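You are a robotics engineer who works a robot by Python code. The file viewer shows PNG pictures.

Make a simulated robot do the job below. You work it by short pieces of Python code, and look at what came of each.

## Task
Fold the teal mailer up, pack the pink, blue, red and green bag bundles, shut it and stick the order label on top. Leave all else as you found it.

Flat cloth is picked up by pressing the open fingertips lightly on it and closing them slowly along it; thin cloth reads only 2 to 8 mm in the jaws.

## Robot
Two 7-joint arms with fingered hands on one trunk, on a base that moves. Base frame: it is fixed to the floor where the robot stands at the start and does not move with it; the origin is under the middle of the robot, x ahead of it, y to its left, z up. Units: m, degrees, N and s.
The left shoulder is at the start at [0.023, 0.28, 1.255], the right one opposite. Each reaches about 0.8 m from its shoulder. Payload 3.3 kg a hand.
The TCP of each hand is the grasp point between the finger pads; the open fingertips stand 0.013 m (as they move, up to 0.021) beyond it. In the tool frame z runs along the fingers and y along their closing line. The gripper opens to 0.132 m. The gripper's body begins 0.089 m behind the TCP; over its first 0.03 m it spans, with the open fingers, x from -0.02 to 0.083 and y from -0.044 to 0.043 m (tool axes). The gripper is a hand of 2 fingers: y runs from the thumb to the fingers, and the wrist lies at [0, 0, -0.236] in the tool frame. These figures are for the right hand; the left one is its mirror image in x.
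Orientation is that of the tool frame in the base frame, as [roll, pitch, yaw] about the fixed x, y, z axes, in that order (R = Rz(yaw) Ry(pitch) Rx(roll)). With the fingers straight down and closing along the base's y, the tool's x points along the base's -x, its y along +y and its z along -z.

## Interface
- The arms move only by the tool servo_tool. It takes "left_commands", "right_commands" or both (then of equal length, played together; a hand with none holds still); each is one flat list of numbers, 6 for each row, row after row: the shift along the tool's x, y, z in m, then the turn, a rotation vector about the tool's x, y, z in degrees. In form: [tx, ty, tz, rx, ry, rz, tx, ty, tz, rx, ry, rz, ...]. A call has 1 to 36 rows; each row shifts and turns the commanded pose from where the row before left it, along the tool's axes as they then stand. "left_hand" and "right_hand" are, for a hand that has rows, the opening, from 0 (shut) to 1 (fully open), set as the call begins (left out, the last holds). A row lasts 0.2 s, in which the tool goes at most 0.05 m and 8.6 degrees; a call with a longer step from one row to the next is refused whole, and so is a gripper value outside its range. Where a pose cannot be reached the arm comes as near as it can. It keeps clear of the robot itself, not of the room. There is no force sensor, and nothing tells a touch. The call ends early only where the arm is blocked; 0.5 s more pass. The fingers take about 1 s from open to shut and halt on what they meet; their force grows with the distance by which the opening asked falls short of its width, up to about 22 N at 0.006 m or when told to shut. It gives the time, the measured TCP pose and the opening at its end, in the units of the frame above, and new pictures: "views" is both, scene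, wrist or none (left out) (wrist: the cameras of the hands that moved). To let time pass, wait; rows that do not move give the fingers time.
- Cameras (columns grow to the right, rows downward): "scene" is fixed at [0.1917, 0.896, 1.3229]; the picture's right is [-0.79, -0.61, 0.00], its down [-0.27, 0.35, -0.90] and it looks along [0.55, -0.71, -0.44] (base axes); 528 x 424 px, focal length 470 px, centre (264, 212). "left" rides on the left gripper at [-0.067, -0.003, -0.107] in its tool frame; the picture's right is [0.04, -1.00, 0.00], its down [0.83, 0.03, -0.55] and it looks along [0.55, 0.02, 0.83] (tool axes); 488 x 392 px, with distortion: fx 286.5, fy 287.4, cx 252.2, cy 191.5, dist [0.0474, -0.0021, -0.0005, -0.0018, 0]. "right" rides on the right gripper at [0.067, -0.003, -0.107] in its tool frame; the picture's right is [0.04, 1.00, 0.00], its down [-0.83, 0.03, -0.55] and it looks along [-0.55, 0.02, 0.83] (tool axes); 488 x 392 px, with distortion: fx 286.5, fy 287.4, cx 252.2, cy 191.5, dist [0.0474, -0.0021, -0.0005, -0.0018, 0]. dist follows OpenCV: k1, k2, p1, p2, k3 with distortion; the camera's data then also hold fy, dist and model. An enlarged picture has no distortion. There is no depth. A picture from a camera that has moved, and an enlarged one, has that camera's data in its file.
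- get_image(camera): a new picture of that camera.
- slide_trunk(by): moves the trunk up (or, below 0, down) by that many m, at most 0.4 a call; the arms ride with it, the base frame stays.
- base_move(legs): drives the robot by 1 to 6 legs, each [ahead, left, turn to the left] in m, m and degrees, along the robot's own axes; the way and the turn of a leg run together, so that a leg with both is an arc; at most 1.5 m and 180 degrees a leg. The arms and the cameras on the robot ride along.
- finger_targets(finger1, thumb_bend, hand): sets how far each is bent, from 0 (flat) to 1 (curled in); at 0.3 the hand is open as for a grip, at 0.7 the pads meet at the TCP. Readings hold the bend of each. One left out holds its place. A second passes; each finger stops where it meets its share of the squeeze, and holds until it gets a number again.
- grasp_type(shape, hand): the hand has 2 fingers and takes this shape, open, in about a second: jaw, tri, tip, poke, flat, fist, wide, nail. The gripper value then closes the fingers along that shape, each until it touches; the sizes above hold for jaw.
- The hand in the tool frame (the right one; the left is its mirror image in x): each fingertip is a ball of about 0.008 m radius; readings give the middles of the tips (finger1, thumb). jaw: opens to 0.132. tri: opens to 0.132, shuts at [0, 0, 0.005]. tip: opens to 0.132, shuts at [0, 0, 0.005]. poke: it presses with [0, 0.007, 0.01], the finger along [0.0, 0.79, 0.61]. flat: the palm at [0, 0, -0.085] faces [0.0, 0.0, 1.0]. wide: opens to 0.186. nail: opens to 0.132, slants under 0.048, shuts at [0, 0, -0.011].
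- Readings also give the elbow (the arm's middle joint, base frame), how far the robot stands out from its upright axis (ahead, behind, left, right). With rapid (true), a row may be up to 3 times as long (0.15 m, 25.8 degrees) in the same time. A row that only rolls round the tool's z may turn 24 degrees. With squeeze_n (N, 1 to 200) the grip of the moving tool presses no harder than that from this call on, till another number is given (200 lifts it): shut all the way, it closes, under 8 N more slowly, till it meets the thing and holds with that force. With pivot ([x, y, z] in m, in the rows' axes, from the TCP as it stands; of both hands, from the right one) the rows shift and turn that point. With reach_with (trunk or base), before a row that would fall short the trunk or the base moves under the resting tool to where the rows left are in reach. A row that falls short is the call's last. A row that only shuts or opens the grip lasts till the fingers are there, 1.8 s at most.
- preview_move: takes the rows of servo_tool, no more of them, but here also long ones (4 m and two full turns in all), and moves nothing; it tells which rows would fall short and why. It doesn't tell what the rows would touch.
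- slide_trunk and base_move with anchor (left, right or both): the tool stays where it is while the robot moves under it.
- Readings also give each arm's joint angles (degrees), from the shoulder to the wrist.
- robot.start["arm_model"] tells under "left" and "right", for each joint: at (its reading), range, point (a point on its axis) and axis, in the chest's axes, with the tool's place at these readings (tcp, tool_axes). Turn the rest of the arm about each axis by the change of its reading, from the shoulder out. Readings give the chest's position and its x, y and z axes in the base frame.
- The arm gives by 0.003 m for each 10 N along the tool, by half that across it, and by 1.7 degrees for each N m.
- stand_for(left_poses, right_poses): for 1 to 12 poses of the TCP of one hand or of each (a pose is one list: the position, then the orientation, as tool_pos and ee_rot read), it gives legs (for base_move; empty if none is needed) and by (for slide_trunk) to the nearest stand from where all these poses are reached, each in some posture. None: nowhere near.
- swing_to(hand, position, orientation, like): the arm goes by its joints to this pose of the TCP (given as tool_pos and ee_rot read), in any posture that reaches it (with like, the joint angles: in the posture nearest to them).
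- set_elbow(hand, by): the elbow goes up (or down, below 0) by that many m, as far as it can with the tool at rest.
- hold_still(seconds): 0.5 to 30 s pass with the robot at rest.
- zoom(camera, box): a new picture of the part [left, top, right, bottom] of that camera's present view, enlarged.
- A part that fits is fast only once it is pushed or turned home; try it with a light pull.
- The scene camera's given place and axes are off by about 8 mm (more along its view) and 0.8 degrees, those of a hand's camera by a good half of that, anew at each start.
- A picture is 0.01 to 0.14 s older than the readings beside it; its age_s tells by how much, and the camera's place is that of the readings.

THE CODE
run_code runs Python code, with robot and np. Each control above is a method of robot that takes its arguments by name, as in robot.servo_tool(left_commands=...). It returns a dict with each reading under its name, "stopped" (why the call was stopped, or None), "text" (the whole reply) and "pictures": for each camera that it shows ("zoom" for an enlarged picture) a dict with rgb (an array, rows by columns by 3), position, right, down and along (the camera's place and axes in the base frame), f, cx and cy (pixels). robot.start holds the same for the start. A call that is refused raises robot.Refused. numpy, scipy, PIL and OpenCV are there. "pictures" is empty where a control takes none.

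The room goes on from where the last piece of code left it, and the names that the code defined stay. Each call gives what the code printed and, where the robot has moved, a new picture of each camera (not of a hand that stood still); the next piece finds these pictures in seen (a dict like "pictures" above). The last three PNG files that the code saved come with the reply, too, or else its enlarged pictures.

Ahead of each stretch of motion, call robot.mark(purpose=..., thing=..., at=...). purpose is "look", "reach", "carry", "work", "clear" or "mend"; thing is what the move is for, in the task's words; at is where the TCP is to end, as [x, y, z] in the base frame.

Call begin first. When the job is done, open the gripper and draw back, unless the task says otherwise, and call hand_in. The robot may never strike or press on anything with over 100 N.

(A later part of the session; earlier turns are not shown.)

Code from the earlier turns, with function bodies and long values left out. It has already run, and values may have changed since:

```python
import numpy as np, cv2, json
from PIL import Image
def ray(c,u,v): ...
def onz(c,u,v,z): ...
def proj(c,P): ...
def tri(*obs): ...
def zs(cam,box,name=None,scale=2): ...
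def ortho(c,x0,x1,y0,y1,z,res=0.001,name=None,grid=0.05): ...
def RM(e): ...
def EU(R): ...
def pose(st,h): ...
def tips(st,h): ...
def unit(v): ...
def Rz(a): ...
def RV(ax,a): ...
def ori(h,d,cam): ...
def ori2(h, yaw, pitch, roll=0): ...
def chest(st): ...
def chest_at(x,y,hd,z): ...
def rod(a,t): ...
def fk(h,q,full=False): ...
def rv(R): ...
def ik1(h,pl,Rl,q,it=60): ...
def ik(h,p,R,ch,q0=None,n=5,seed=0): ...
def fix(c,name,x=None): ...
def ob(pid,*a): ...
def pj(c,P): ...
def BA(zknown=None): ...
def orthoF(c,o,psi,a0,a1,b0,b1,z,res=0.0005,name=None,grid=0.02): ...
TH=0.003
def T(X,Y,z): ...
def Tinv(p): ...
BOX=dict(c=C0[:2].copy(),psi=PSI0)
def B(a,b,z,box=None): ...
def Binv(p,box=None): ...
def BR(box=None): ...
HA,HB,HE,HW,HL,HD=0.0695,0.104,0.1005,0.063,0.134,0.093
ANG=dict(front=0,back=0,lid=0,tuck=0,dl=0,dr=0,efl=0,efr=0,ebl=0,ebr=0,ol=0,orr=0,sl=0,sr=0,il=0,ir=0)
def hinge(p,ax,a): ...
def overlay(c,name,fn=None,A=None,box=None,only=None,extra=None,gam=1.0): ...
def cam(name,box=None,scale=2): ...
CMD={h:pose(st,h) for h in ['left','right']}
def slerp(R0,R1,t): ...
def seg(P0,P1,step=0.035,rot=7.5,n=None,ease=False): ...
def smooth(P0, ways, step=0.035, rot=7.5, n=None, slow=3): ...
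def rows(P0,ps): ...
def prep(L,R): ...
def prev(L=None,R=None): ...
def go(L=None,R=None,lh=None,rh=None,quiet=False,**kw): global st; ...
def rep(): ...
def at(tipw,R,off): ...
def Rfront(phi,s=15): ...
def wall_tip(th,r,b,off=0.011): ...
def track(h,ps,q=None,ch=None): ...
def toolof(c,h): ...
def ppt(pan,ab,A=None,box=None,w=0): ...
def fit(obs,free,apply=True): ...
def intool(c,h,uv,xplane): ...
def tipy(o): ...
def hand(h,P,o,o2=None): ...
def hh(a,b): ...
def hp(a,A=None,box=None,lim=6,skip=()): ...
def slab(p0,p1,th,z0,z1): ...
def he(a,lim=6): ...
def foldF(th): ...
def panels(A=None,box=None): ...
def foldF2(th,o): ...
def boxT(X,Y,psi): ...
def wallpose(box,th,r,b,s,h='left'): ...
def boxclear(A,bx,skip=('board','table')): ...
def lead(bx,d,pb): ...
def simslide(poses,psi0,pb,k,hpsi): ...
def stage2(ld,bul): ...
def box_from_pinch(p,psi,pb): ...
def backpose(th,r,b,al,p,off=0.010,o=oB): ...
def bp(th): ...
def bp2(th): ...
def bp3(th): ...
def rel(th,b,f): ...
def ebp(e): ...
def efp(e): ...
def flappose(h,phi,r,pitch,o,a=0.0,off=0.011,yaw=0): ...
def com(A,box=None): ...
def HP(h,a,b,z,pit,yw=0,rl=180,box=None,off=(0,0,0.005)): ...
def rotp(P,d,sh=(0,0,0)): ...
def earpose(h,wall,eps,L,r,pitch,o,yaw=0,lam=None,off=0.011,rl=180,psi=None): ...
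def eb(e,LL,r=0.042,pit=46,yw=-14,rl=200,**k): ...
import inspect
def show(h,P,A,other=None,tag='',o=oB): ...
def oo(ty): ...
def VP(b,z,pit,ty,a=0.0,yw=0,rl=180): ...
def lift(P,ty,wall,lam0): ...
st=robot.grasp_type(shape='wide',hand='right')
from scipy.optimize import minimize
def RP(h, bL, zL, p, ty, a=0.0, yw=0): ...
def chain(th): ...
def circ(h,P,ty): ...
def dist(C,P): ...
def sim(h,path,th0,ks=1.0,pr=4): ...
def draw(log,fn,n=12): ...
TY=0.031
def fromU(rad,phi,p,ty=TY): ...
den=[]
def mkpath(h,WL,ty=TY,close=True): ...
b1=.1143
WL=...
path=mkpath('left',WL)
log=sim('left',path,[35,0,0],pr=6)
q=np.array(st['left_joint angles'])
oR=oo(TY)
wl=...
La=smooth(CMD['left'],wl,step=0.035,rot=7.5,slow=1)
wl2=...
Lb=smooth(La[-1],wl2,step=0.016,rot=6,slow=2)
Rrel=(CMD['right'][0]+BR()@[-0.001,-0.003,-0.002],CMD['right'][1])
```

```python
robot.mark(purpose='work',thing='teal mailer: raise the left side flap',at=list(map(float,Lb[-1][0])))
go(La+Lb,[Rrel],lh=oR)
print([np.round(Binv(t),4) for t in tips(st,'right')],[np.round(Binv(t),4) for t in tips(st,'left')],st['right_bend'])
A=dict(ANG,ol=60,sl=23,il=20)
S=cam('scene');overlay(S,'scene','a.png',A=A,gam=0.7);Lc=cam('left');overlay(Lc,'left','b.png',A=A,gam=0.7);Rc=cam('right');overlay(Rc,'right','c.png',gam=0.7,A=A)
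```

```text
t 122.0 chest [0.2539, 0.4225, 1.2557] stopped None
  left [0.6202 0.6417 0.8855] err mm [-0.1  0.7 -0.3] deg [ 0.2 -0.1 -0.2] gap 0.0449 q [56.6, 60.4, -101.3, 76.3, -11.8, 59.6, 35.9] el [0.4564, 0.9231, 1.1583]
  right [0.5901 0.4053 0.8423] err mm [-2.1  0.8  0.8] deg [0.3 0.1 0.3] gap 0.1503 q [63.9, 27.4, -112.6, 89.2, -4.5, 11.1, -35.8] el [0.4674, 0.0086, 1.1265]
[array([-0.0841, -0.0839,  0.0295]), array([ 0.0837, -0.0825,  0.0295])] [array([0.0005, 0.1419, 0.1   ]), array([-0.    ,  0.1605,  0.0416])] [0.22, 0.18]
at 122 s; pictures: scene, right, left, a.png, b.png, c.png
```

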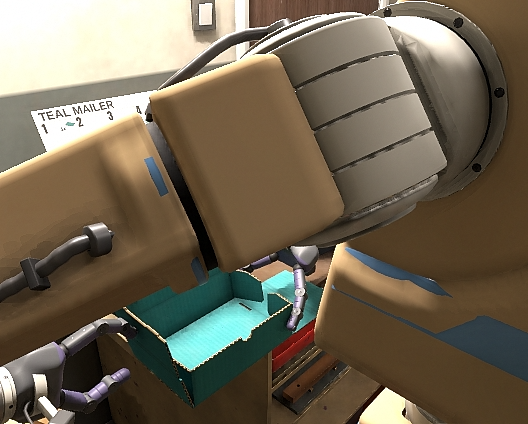

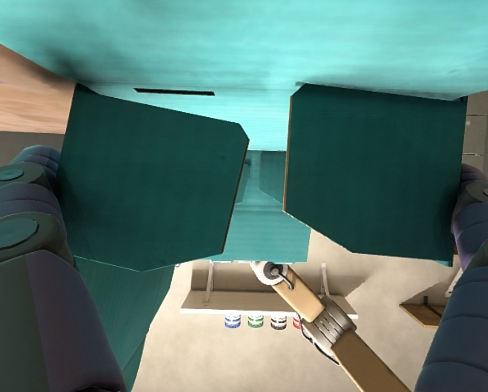

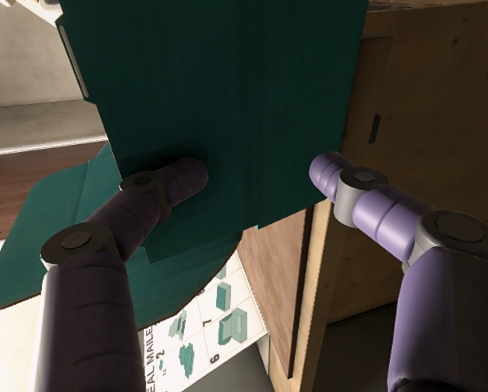

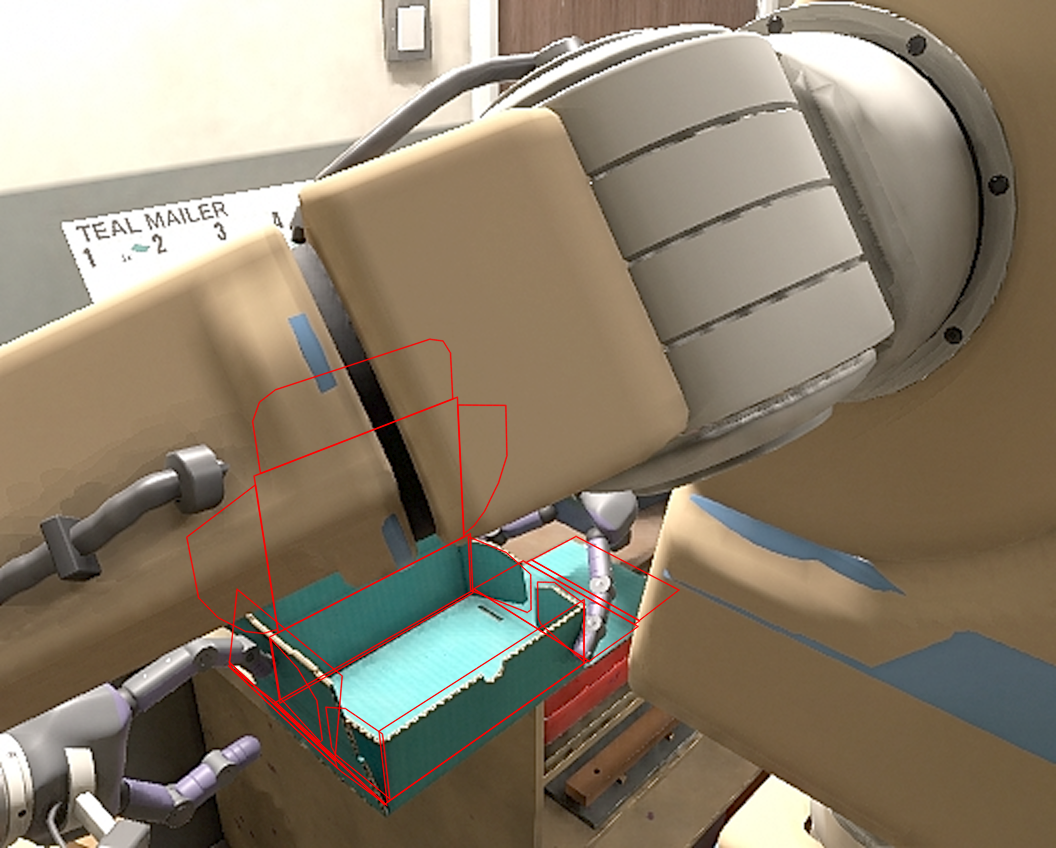

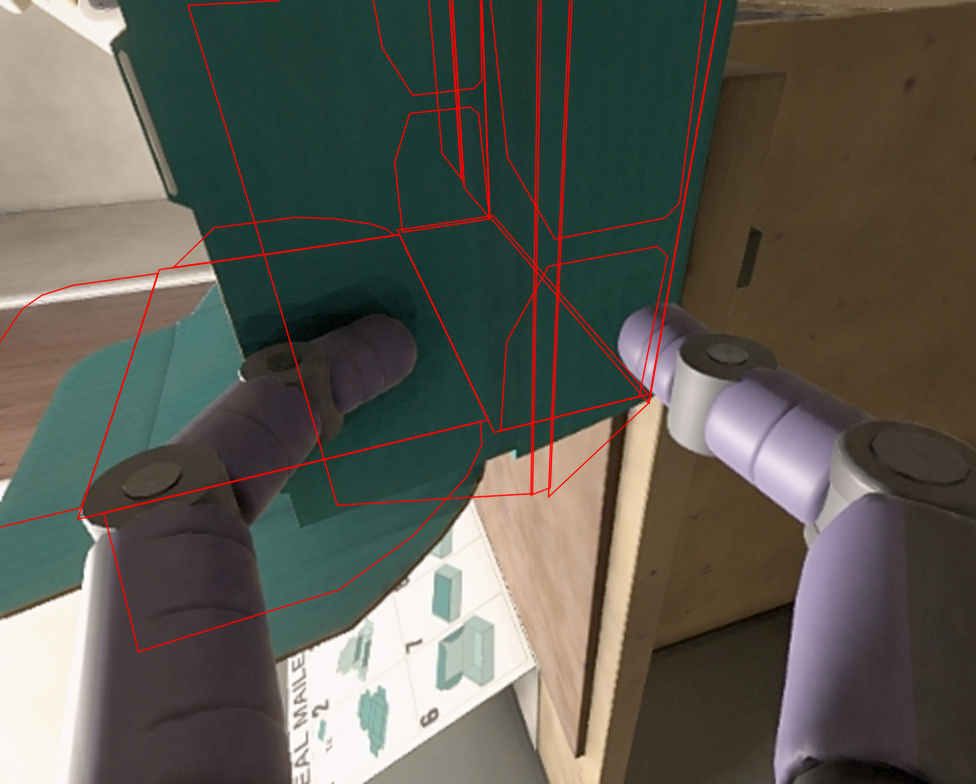

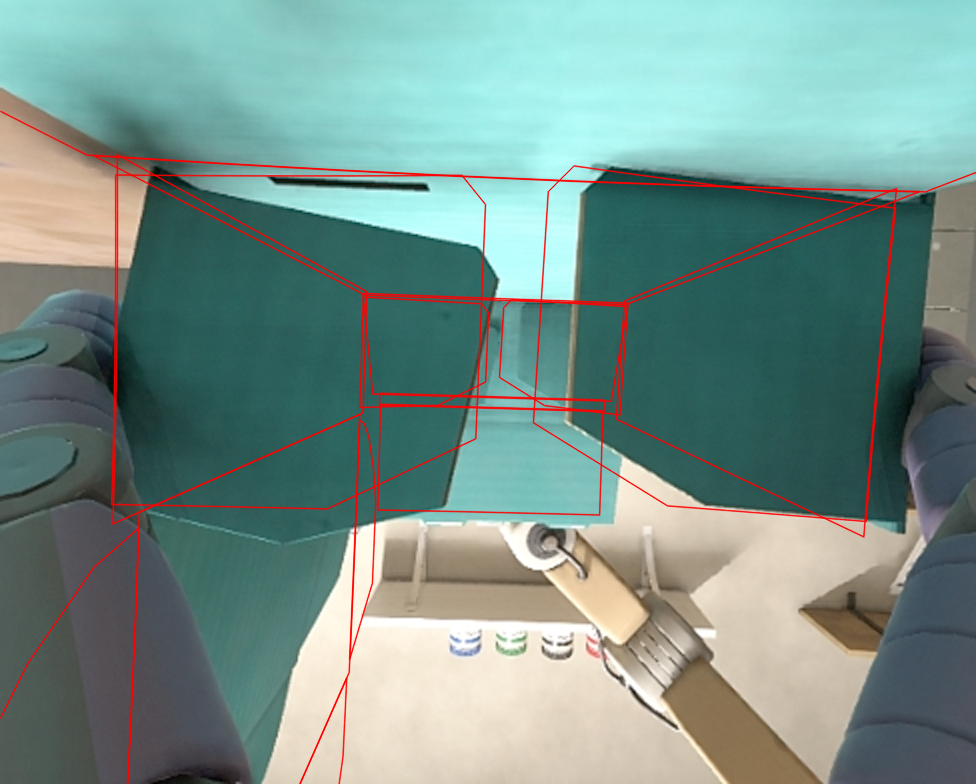

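```python
TY=0.033;oR=oo(TY)
def fromUz(bU,zU,p,ty=TY): return (bU+2*ty*np.sin(np.radians(p)),zU-2*ty*np.cos(np.radians(p)),p)
Pl=RP('left',*fromUz(0.123,0.113,16),TY)
Lb=seg(CMD['left'],Pl,n=4)
go(Lb,[CMD['right']],lh=oR,rh=0.872)
print([np.round(Binv(t),4) for t in tips(st,'right')],[np.round(Binv(t),4) for t in tips(st,'left')],st['right_bend'])
A=dict(ANG,ol=85,sl=0,il=0)
S=cam('scene',[90,230,350,420]);overlay(S,'scene','a.png',A=A,gam=0.7);Lc=cam('left');overlay(Lc,'left','b.png',A=A,gam=0.7);Rc=cam('right');overlay(Rc,'right','c.png',gam=0.7,A=A)
```

```text
t 124.0 chest [0.254, 0.4223, 1.2557] stopped None
  left [0.6177 0.6227 0.8968] err mm [-0.  -0.5  0.9] deg [ 0.2  0.2 -0.3] gap 0.0505 q [59.2, 57.4, -102.7, 75.1, -13.9, 62.5, 35.1] el [0.472, 0.9156, 1.1588]
  right [0.5901 0.4052 0.8423] err mm [-2.1  0.7  0.8] deg [0.3 0.1 0.2] gap 0.1627 q [63.9, 27.4, -112.6, 89.2, -4.5, 11.1, -35.7] el [0.4674, 0.0086, 1.1265]
[array([-0.0846, -0.0854,  0.0302]), array([ 0.0836, -0.0842,  0.0303])] [array([-0.0006,  0.1229,  0.114 ]), array([0.0001, 0.141 , 0.0492])] [0.21, 0.11]
at 124 s; pictures: scene, right, left, a.png, b.png, c.png
```

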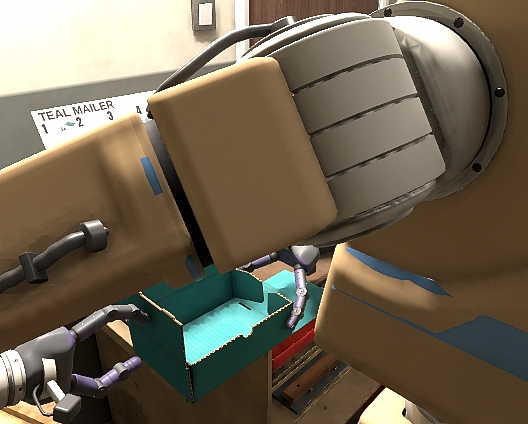

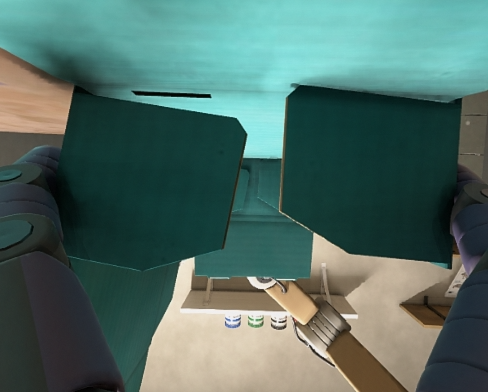

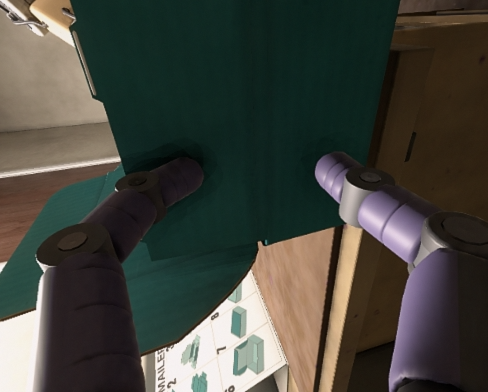

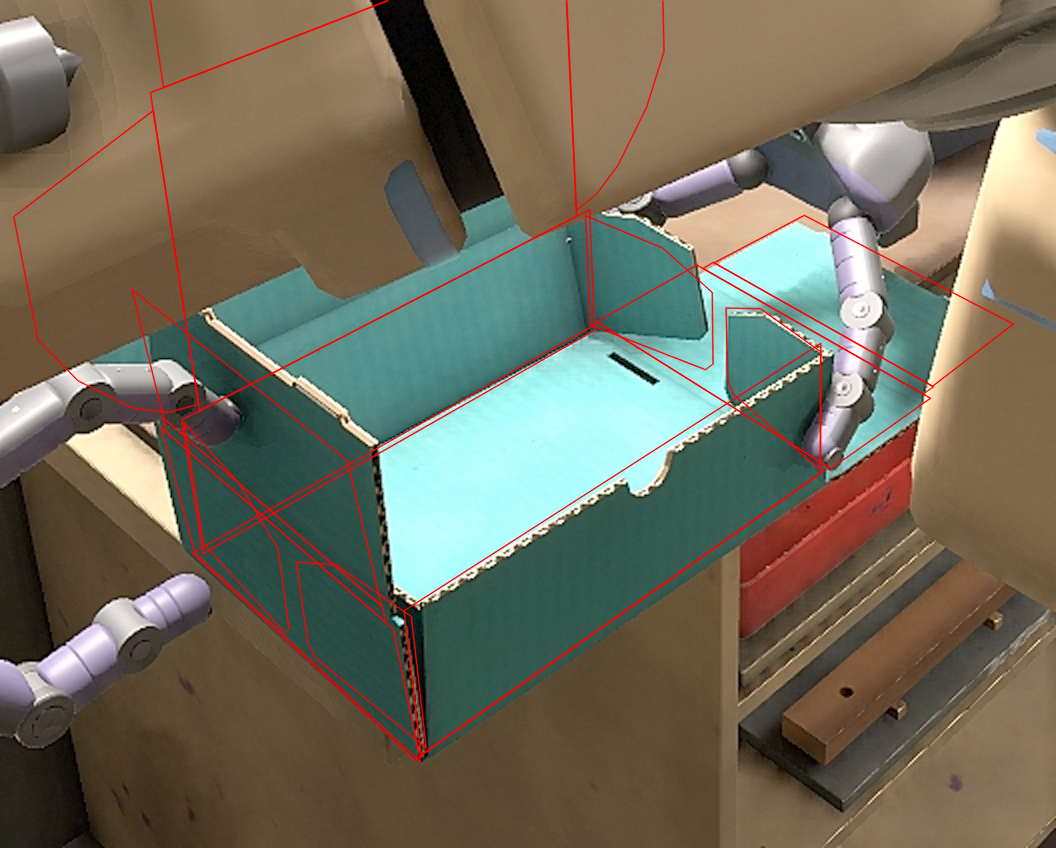

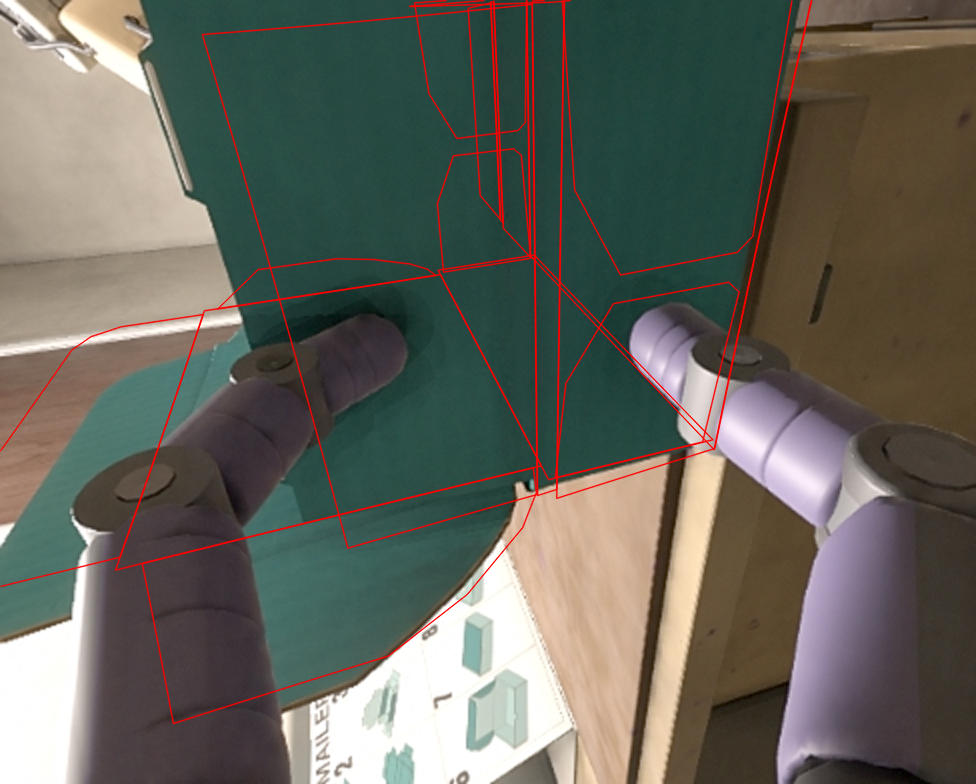

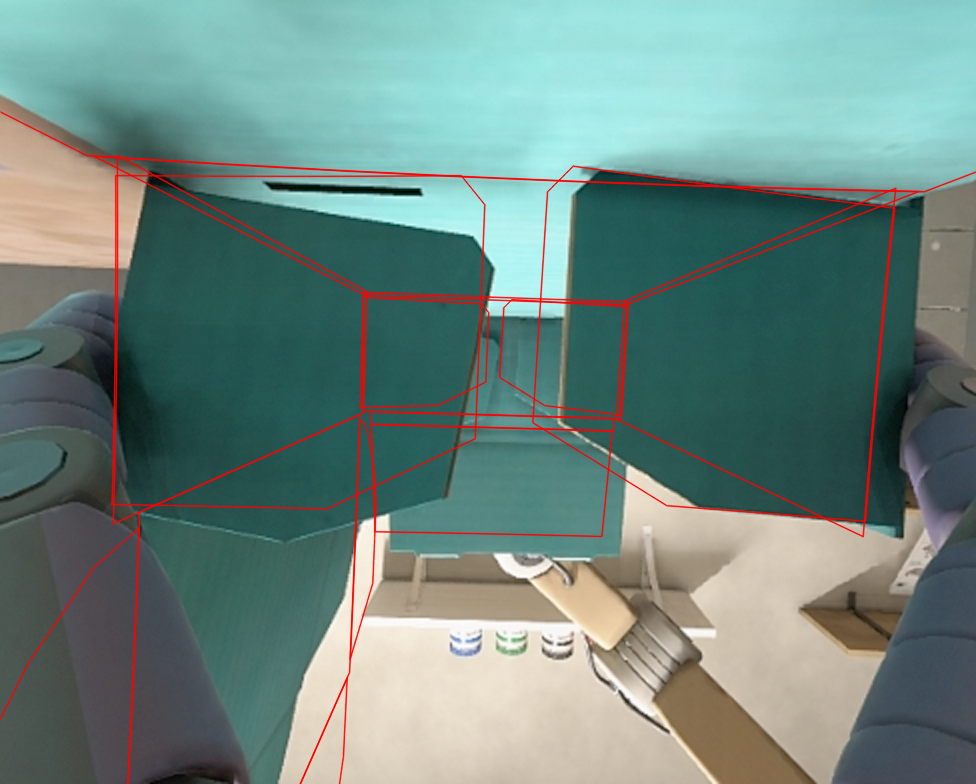

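```python
robot.mark(purpose='work',thing='teal mailer: hold the walls upright and the box down',at=list(map(float,CMD['right'][0])))
go(None,[CMD['right']],rh=0.78,squeeze_n=14)
print([np.round(Binv(t),4) for t in tips(st,'right')],st['right_bend'],st['right_fingertips'])
S=cam('scene',[90,230,350,420]);overlay(S,'scene','a.png',A=A,gam=0.7);Rc=cam('right');overlay(Rc,'right','c.png',gam=0.7,A=A)
```

```text
t 125.0 chest [0.2534, 0.4224, 1.2558] stopped None
  left [0.6176 0.623  0.8969] err mm [-0.1 -0.2  1. ] deg [ 0.2  0.1 -0.3] gap 0.0496 q [59.2, 57.4, -102.7, 75.1, -13.9, 62.5, 35.1] el [0.472, 0.9156, 1.1588]
  right [0.589  0.4049 0.8434] err mm [-3.2  0.4  1.9] deg [0.3 0.1 0.1] gap 0.1342 q [63.9, 27.4, -112.6, 89.4, -4.5, 11.0, -35.7] el [0.4674, 0.0086, 1.1265]
[array([-0.0764, -0.082 ,  0.0283]), array([ 0.0748, -0.0808,  0.0295])] [0.29, 0.23] [[0.0009, 0.0749, 0.0025], [-0.0005, -0.0763, 0.002]]
at 125 s; pictures: scene, right, a.png, c.png
```

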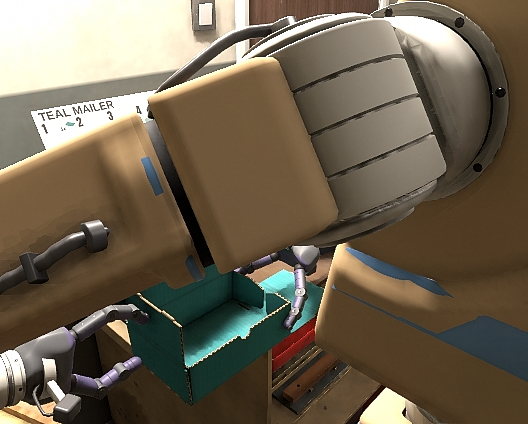

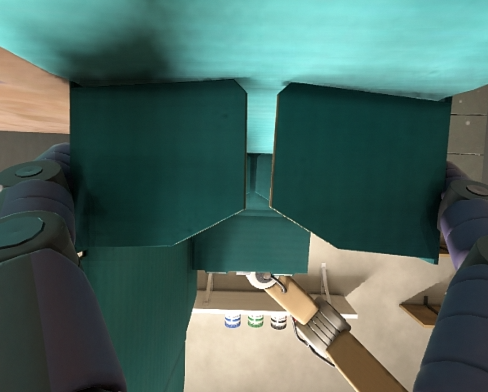

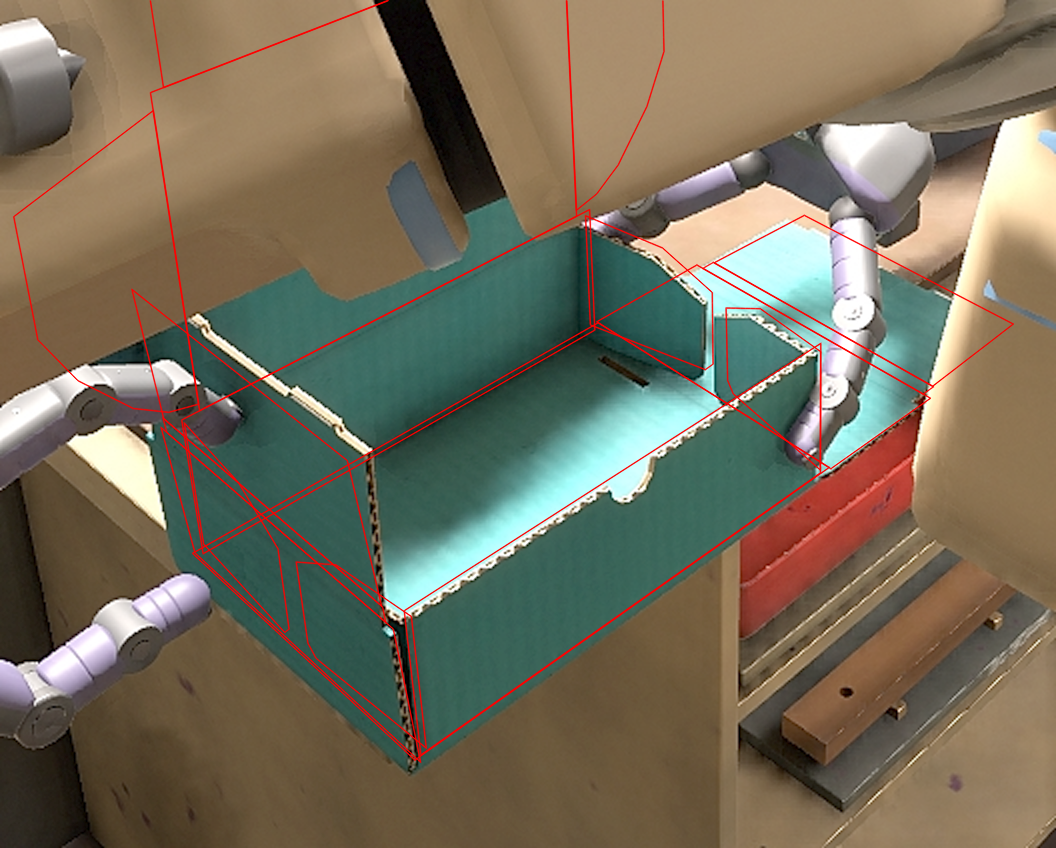

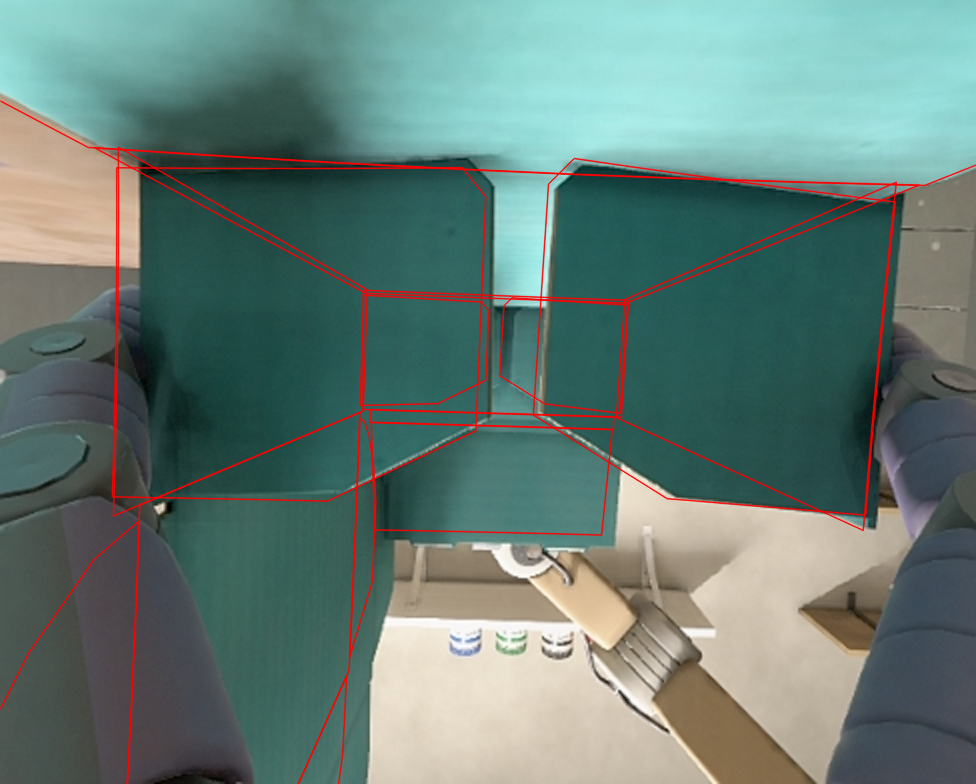

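```python
ANG.update(front=92,back=92,ol=86,efl=90,ebl=90,efr=79,ebr=78)
fit([('scene',S,(407,617),'front',(-.1325,.1005,-.0015)),('scene',S,(414,770),'base',(-.0705,.104,-.003)),('scene',S,(372,456),'il',(-.0635,.235,0)),('scene',S,(192,316),'il',(.0635,.235,0)),('scene',S,(387,633),'ol',(-.0705,.1675,-.0015)),
('scene',S,(716,317),'efr',(-.114,-.166,-.0015)),('scene',S,(602,357),'base',(.051,-.0975)),('scene',S,(647,386),'base',(.022,-.0975)),
('right',Rc,(543,412),'efr',(-.114,-.166,-.0015)),('right',Rc,(490,415),'ebr',(.114,-.166,-.0015)),('right',Rc,(558,187),'efr',(-.077,-.166,-.003)),('right',Rc,(491,187),'ebr',(.077,-.166,-.003)),('right',Rc,(876,528),'front',(-.1325,-.1005,-.003)),('right',Rc,(903,195),'front',(-.0715,-.1005,-.003)),('right',Rc,(140,162),'back',(.0715,-.1005,-.003)),('right',Rc,(616,544),'il',(-.0635,.235,0))],['x','y','psi','front','back','efr','ebr','ol','roll'])
```

```text
delta {'x': np.float64(-3.2), 'y': np.float64(7.0), 'psi': np.float64(1.2), 'front': np.float64(-0.0), 'back': np.float64(-0.9), 'efr': np.float64(1.9), 'ebr': np.float64(-1.4), 'ol': np.float64(2.4), 'roll': np.float64(0.9)} res mm [  0.1   1.5   0.8   3.7  -0.2  -0.9 -17.  -11.1   4.4   0.3   0.7  -0.1   1.6  -0.5   2.3  -0.7  -0.8  -0.5   0.1   0.2  -0.4   0.9   0.   -0.
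  -0.6  -0.6  -0.2   1.9   0.3   3.   -1.    0.4]
{'c': array([0.5976, 0.4943]), 'psi': np.float64(-5.877076231772965)} [ 0.0126 -0.0655  0.    ] {'front': 92.0, 'back': 91.1, 'efl': 90.0, 'efr': 80.9, 'ebl': 90.0, 'ebr': 76.6, 'ol': 88.4, 'roll': 0.9}
at 125 s; pictures: none, as the robot has not moved
```

```python
Lc=cam('left');overlay(Lc,'left','b.png',gam=0.6);overlay(S,'scene','a.png',gam=0.7)
```

```text
at 125 s; pictures: b.png, a.png
```

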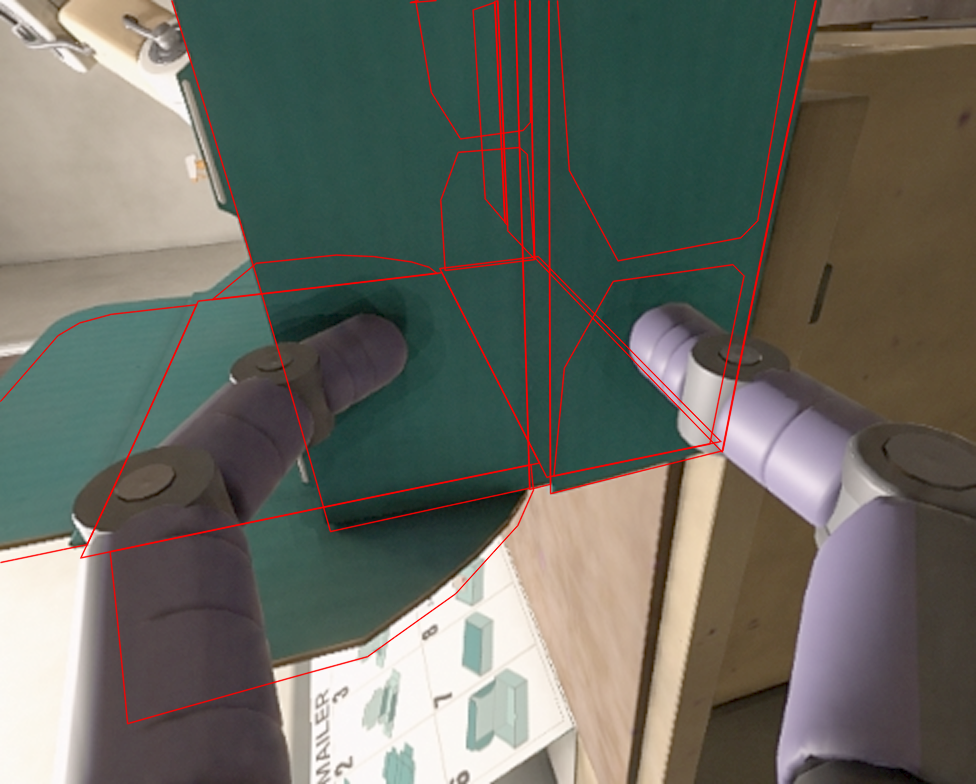

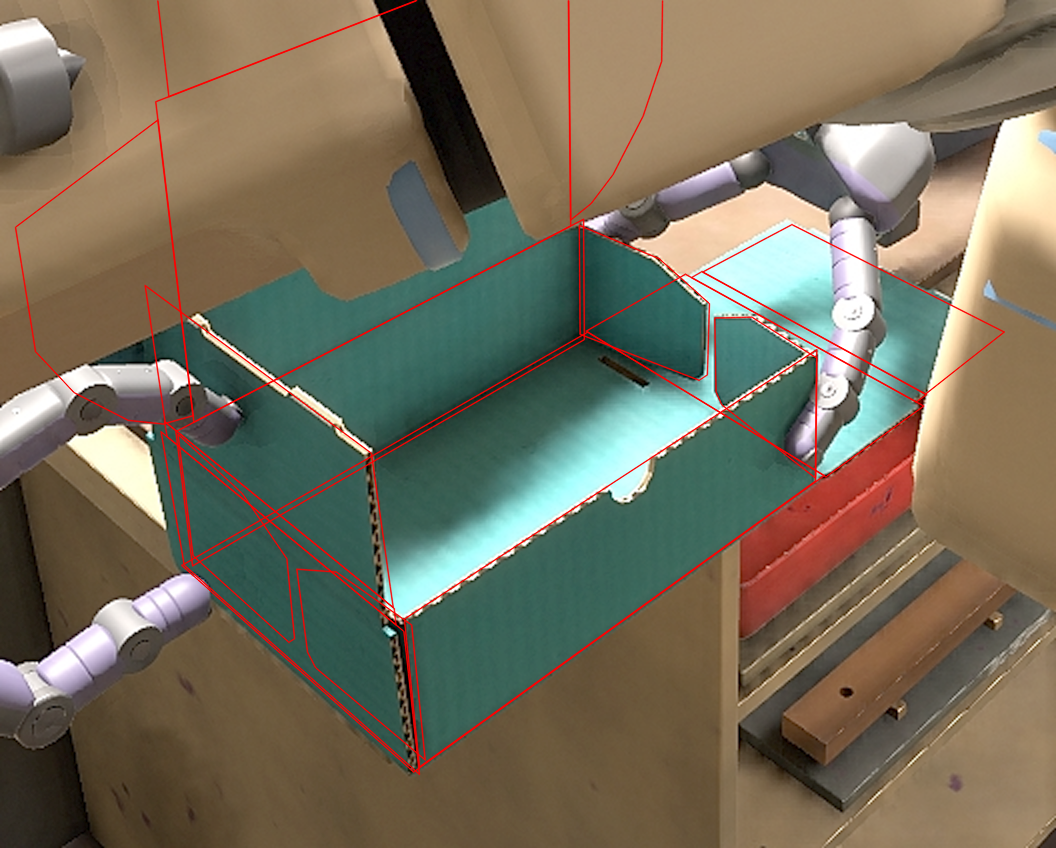

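```python
def rotabout(P,piv,axis,deg):
    Rm=RV(np.array(axis,float),deg);return (piv+Rm@(P[0]-piv),Rm@P[1])
Pr=rotabout(CMD['right'],B(0,-0.102,0),BR()@[1,0,0],-3.0);Pr=(Pr[0]+[0,0,-0.003],Pr[1])
print(np.degrees(np.arcsin(-Pr[1][2,2])),Pr[0]-CMD['right'][0])
b1=0.1148
Lb=[CMD['left']]+smooth(CMD['left'],[RP('left',b1+0.008,0.051,16,TY),RP('left',b1,0.052,20,TY),RP('left',b1,0.052,34,TY)],step=0.006,rot=4,slow=1);print(len(Lb))
robot.mark(purpose='work',thing='teal mailer: roll the left side wall over the ears',at=list(map(float,Lb[-1][0])))
go(Lb,seg(CMD['right'],Pr,n=2))
print([np.round(Binv(t),4) for t in tips(st,'right')],[np.round(Binv(t),4) for t in tips(st,'left')],st['left_bend'])
A=dict(ANG,ol=90,sl=24,il=21,roll=0)
S=cam('scene',[90,230,350,420]);overlay(S,'scene','a.png',A=A,gam=0.7);Lc=cam('left');overlay(Lc,'left','b.png',A=A,gam=0.6);Rc=cam('right');overlay(Rc,'right','c.png',gam=0.7,A=A)
```

```text
33.99953633666122 [ 0.0001  0.0015 -0.0037]
9
t 127.5 chest [0.2539, 0.4226, 1.2531] stopped None
  left [0.6083 0.5931 0.8956] err mm [ 0.5 -1.2  0.2] deg [-0.1  0.  -0.1] gap 0.05 q [73.3, 61.8, -108.6, 98.3, -23.5, 33.2, 40.6] el [0.4725, 0.9255, 1.1966]
  right [0.5901 0.4057 0.8405] err mm [-2.3 -0.2  2.7] deg [ 0.1 -0.1 -0.2] gap 0.1416 q [65.9, 26.6, -112.8, 91.0, -7.4, 7.3, -34.0] el [0.4736, 0.0096, 1.1291]
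[array([-0.0784, -0.0851,  0.0256]), array([ 0.0796, -0.0887,  0.0254])] [array([0.0008, 0.0762, 0.1068]), array([0.0008, 0.1142, 0.051 ])] [0.55, 0.55]
at 127 s; pictures: scene, right, left, a.png, b.png, c.png
```

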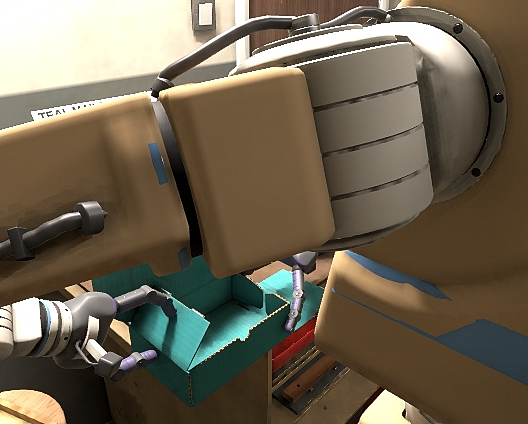

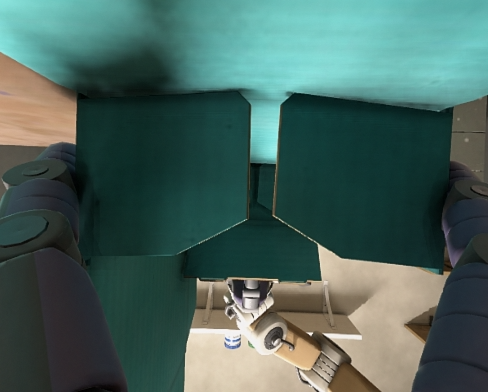

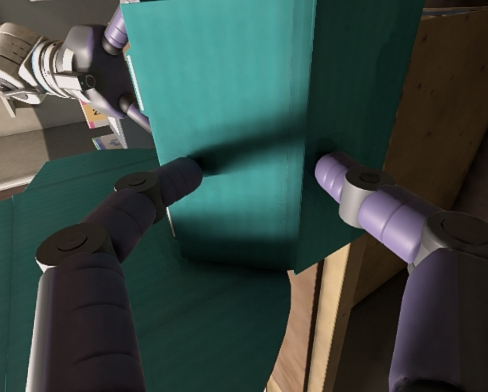

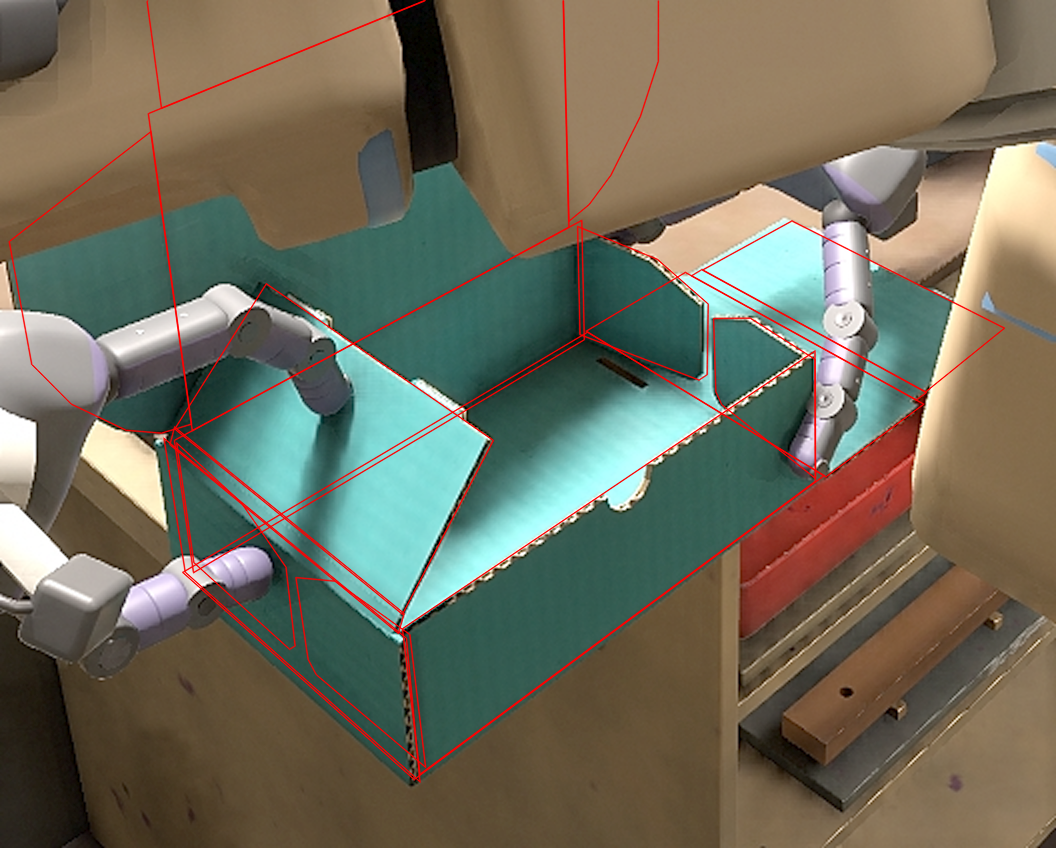

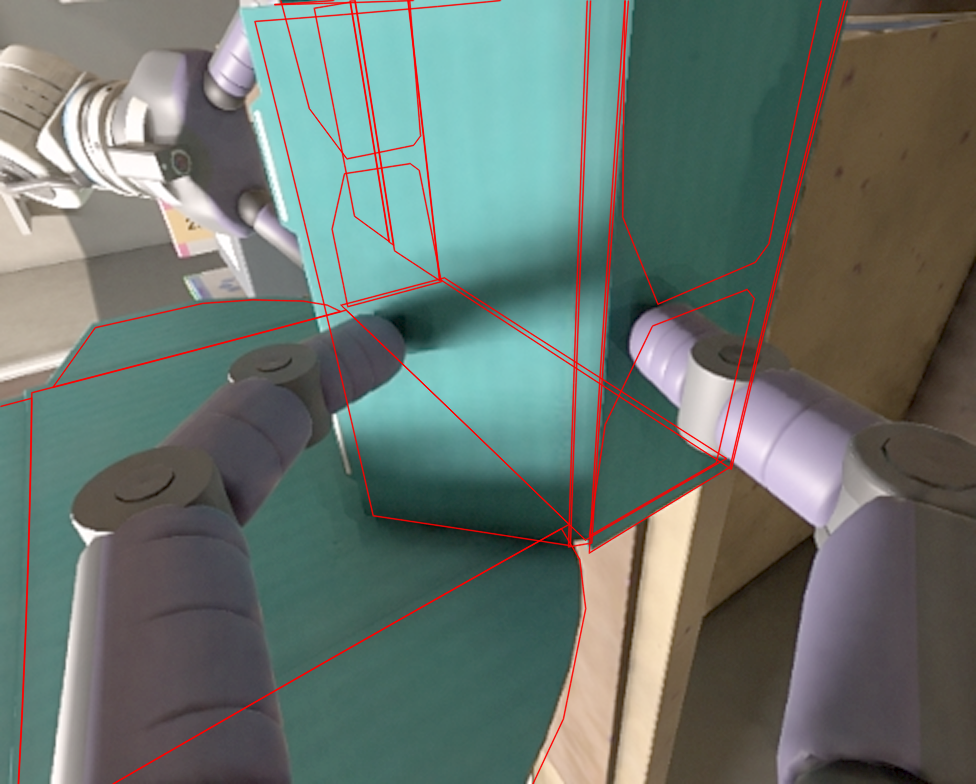

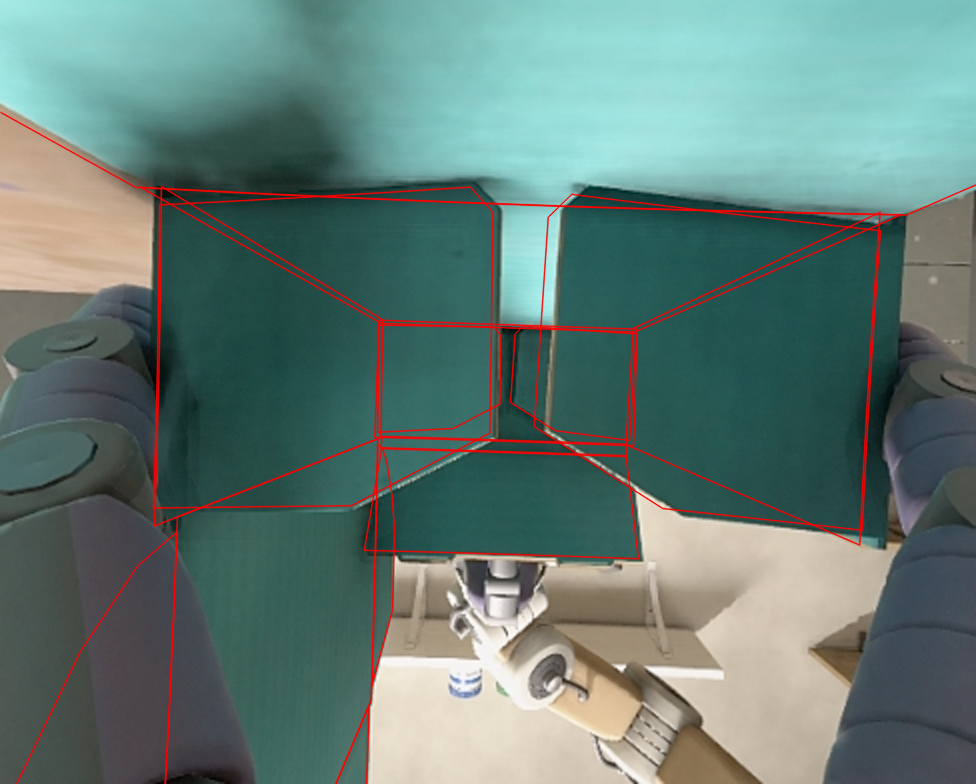

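```python
ANG.update(ol=90,sl=24,il=21,roll=0)
Z=cam('scene',[165,345,225,410]);Image.fromarray((255*(Z['rgb']/255.)**0.6).astype(np.uint8)).save('a.png');overlay(Z,'scene','b.png',gam=0.6)
```

```text
at 127 s; pictures: a.png, b.png
```

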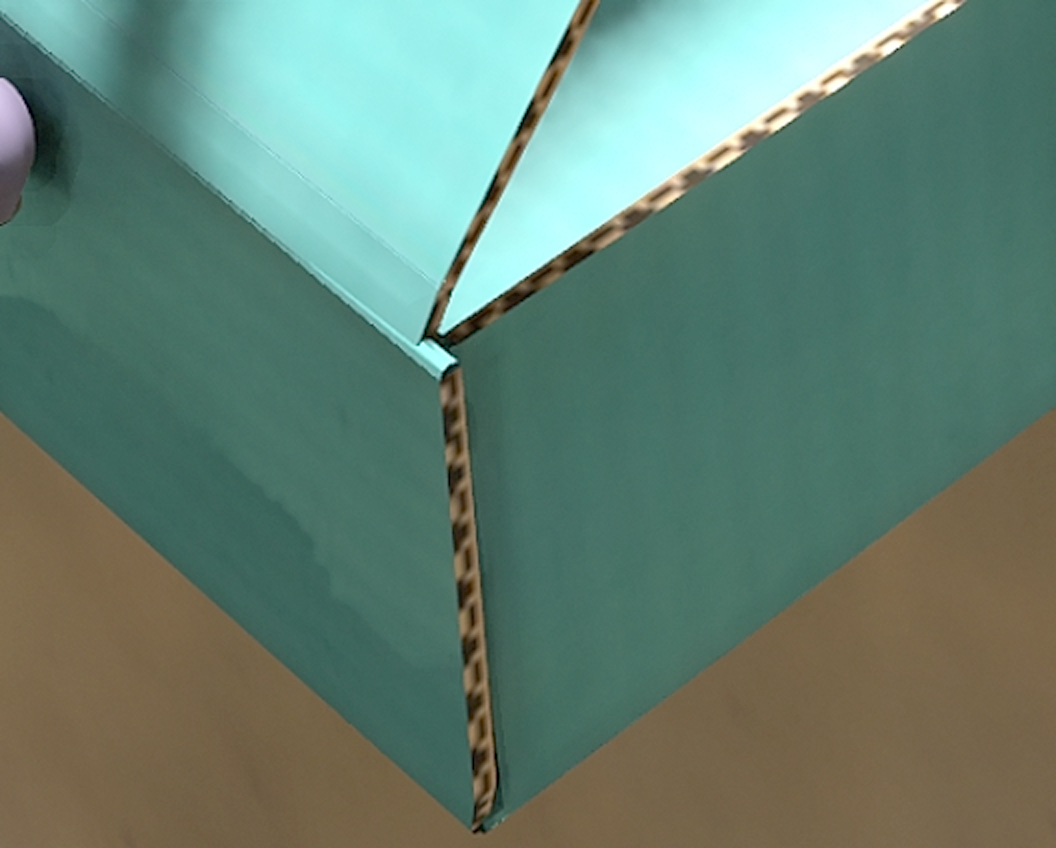

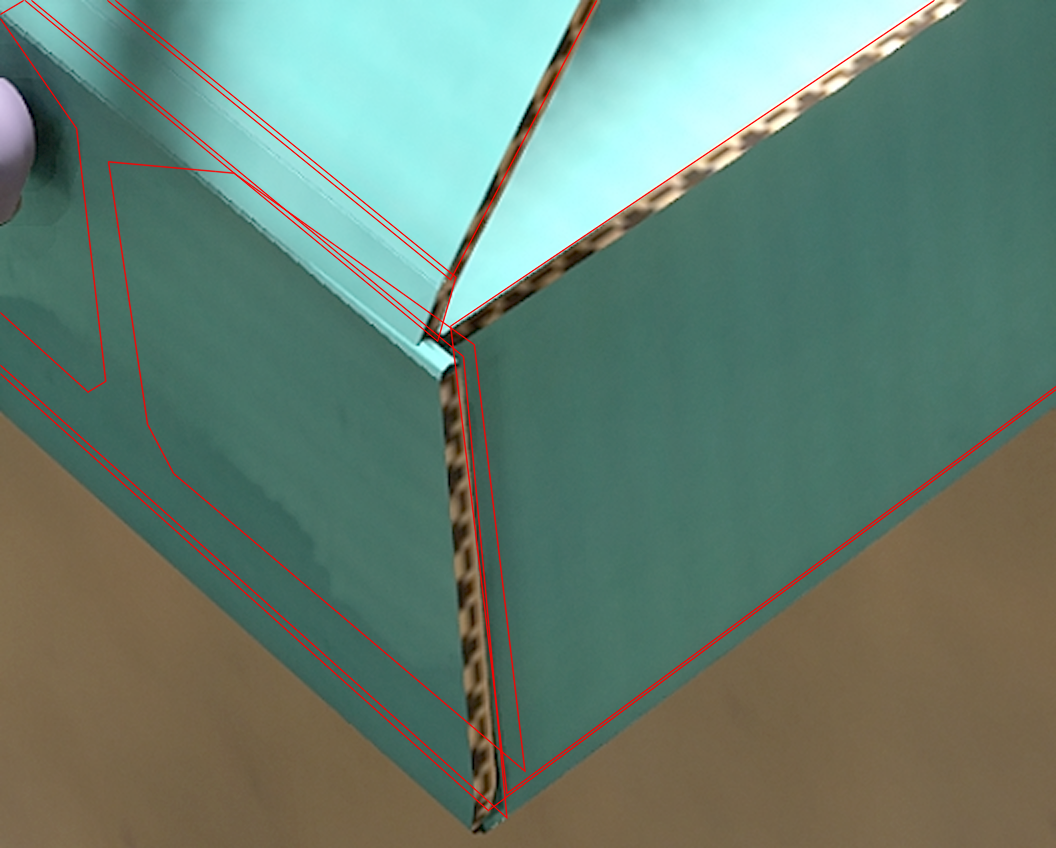

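```python
Lb=smooth(CMD['left'],[RP('left',b1,0.051,50,TY),RP('left',b1,0.049,70,TY)],step=0.008,rot=5,slow=2);print(len(Lb))
go(Lb,None)
print([np.round(Binv(t),4) for t in tips(st,'left')],st['left_bend'])
A=dict(ANG,ol=90,sl=56,il=50,roll=0)
S=cam('scene',[90,230,350,420]);overlay(S,'scene','a.png',A=A,gam=0.7);Lc=cam('left');overlay(Lc,'left','b.png',A=A,gam=0.6)
```

```text
9
t 129.7 chest [0.2535, 0.4215, 1.2596] stopped None
  left [0.6069 0.5775 0.8787] err mm [ 0.6 -1.9  0.5] deg [ 0.1 -0.1 -0. ] gap 0.0487 q [88.2, 43.3, -110.0, 111.7, -52.0, -1.6, 64.9] el [0.5437, 0.8558, 1.2425]
  right [0.5901 0.4056 0.8405] err mm [-2.3 -0.3  2.7] deg [ 0.1 -0.1 -0.2] gap 0.1411 q [65.2, 26.2, -113.0, 90.0, -7.0, 7.7, -34.4] el [0.4708, 0.0121, 1.1326]
[array([0.0001, 0.0521, 0.0712]), array([0.001 , 0.1142, 0.0489])] [0.55, 0.55]
at 130 s; pictures: scene, left, a.png, b.png
```

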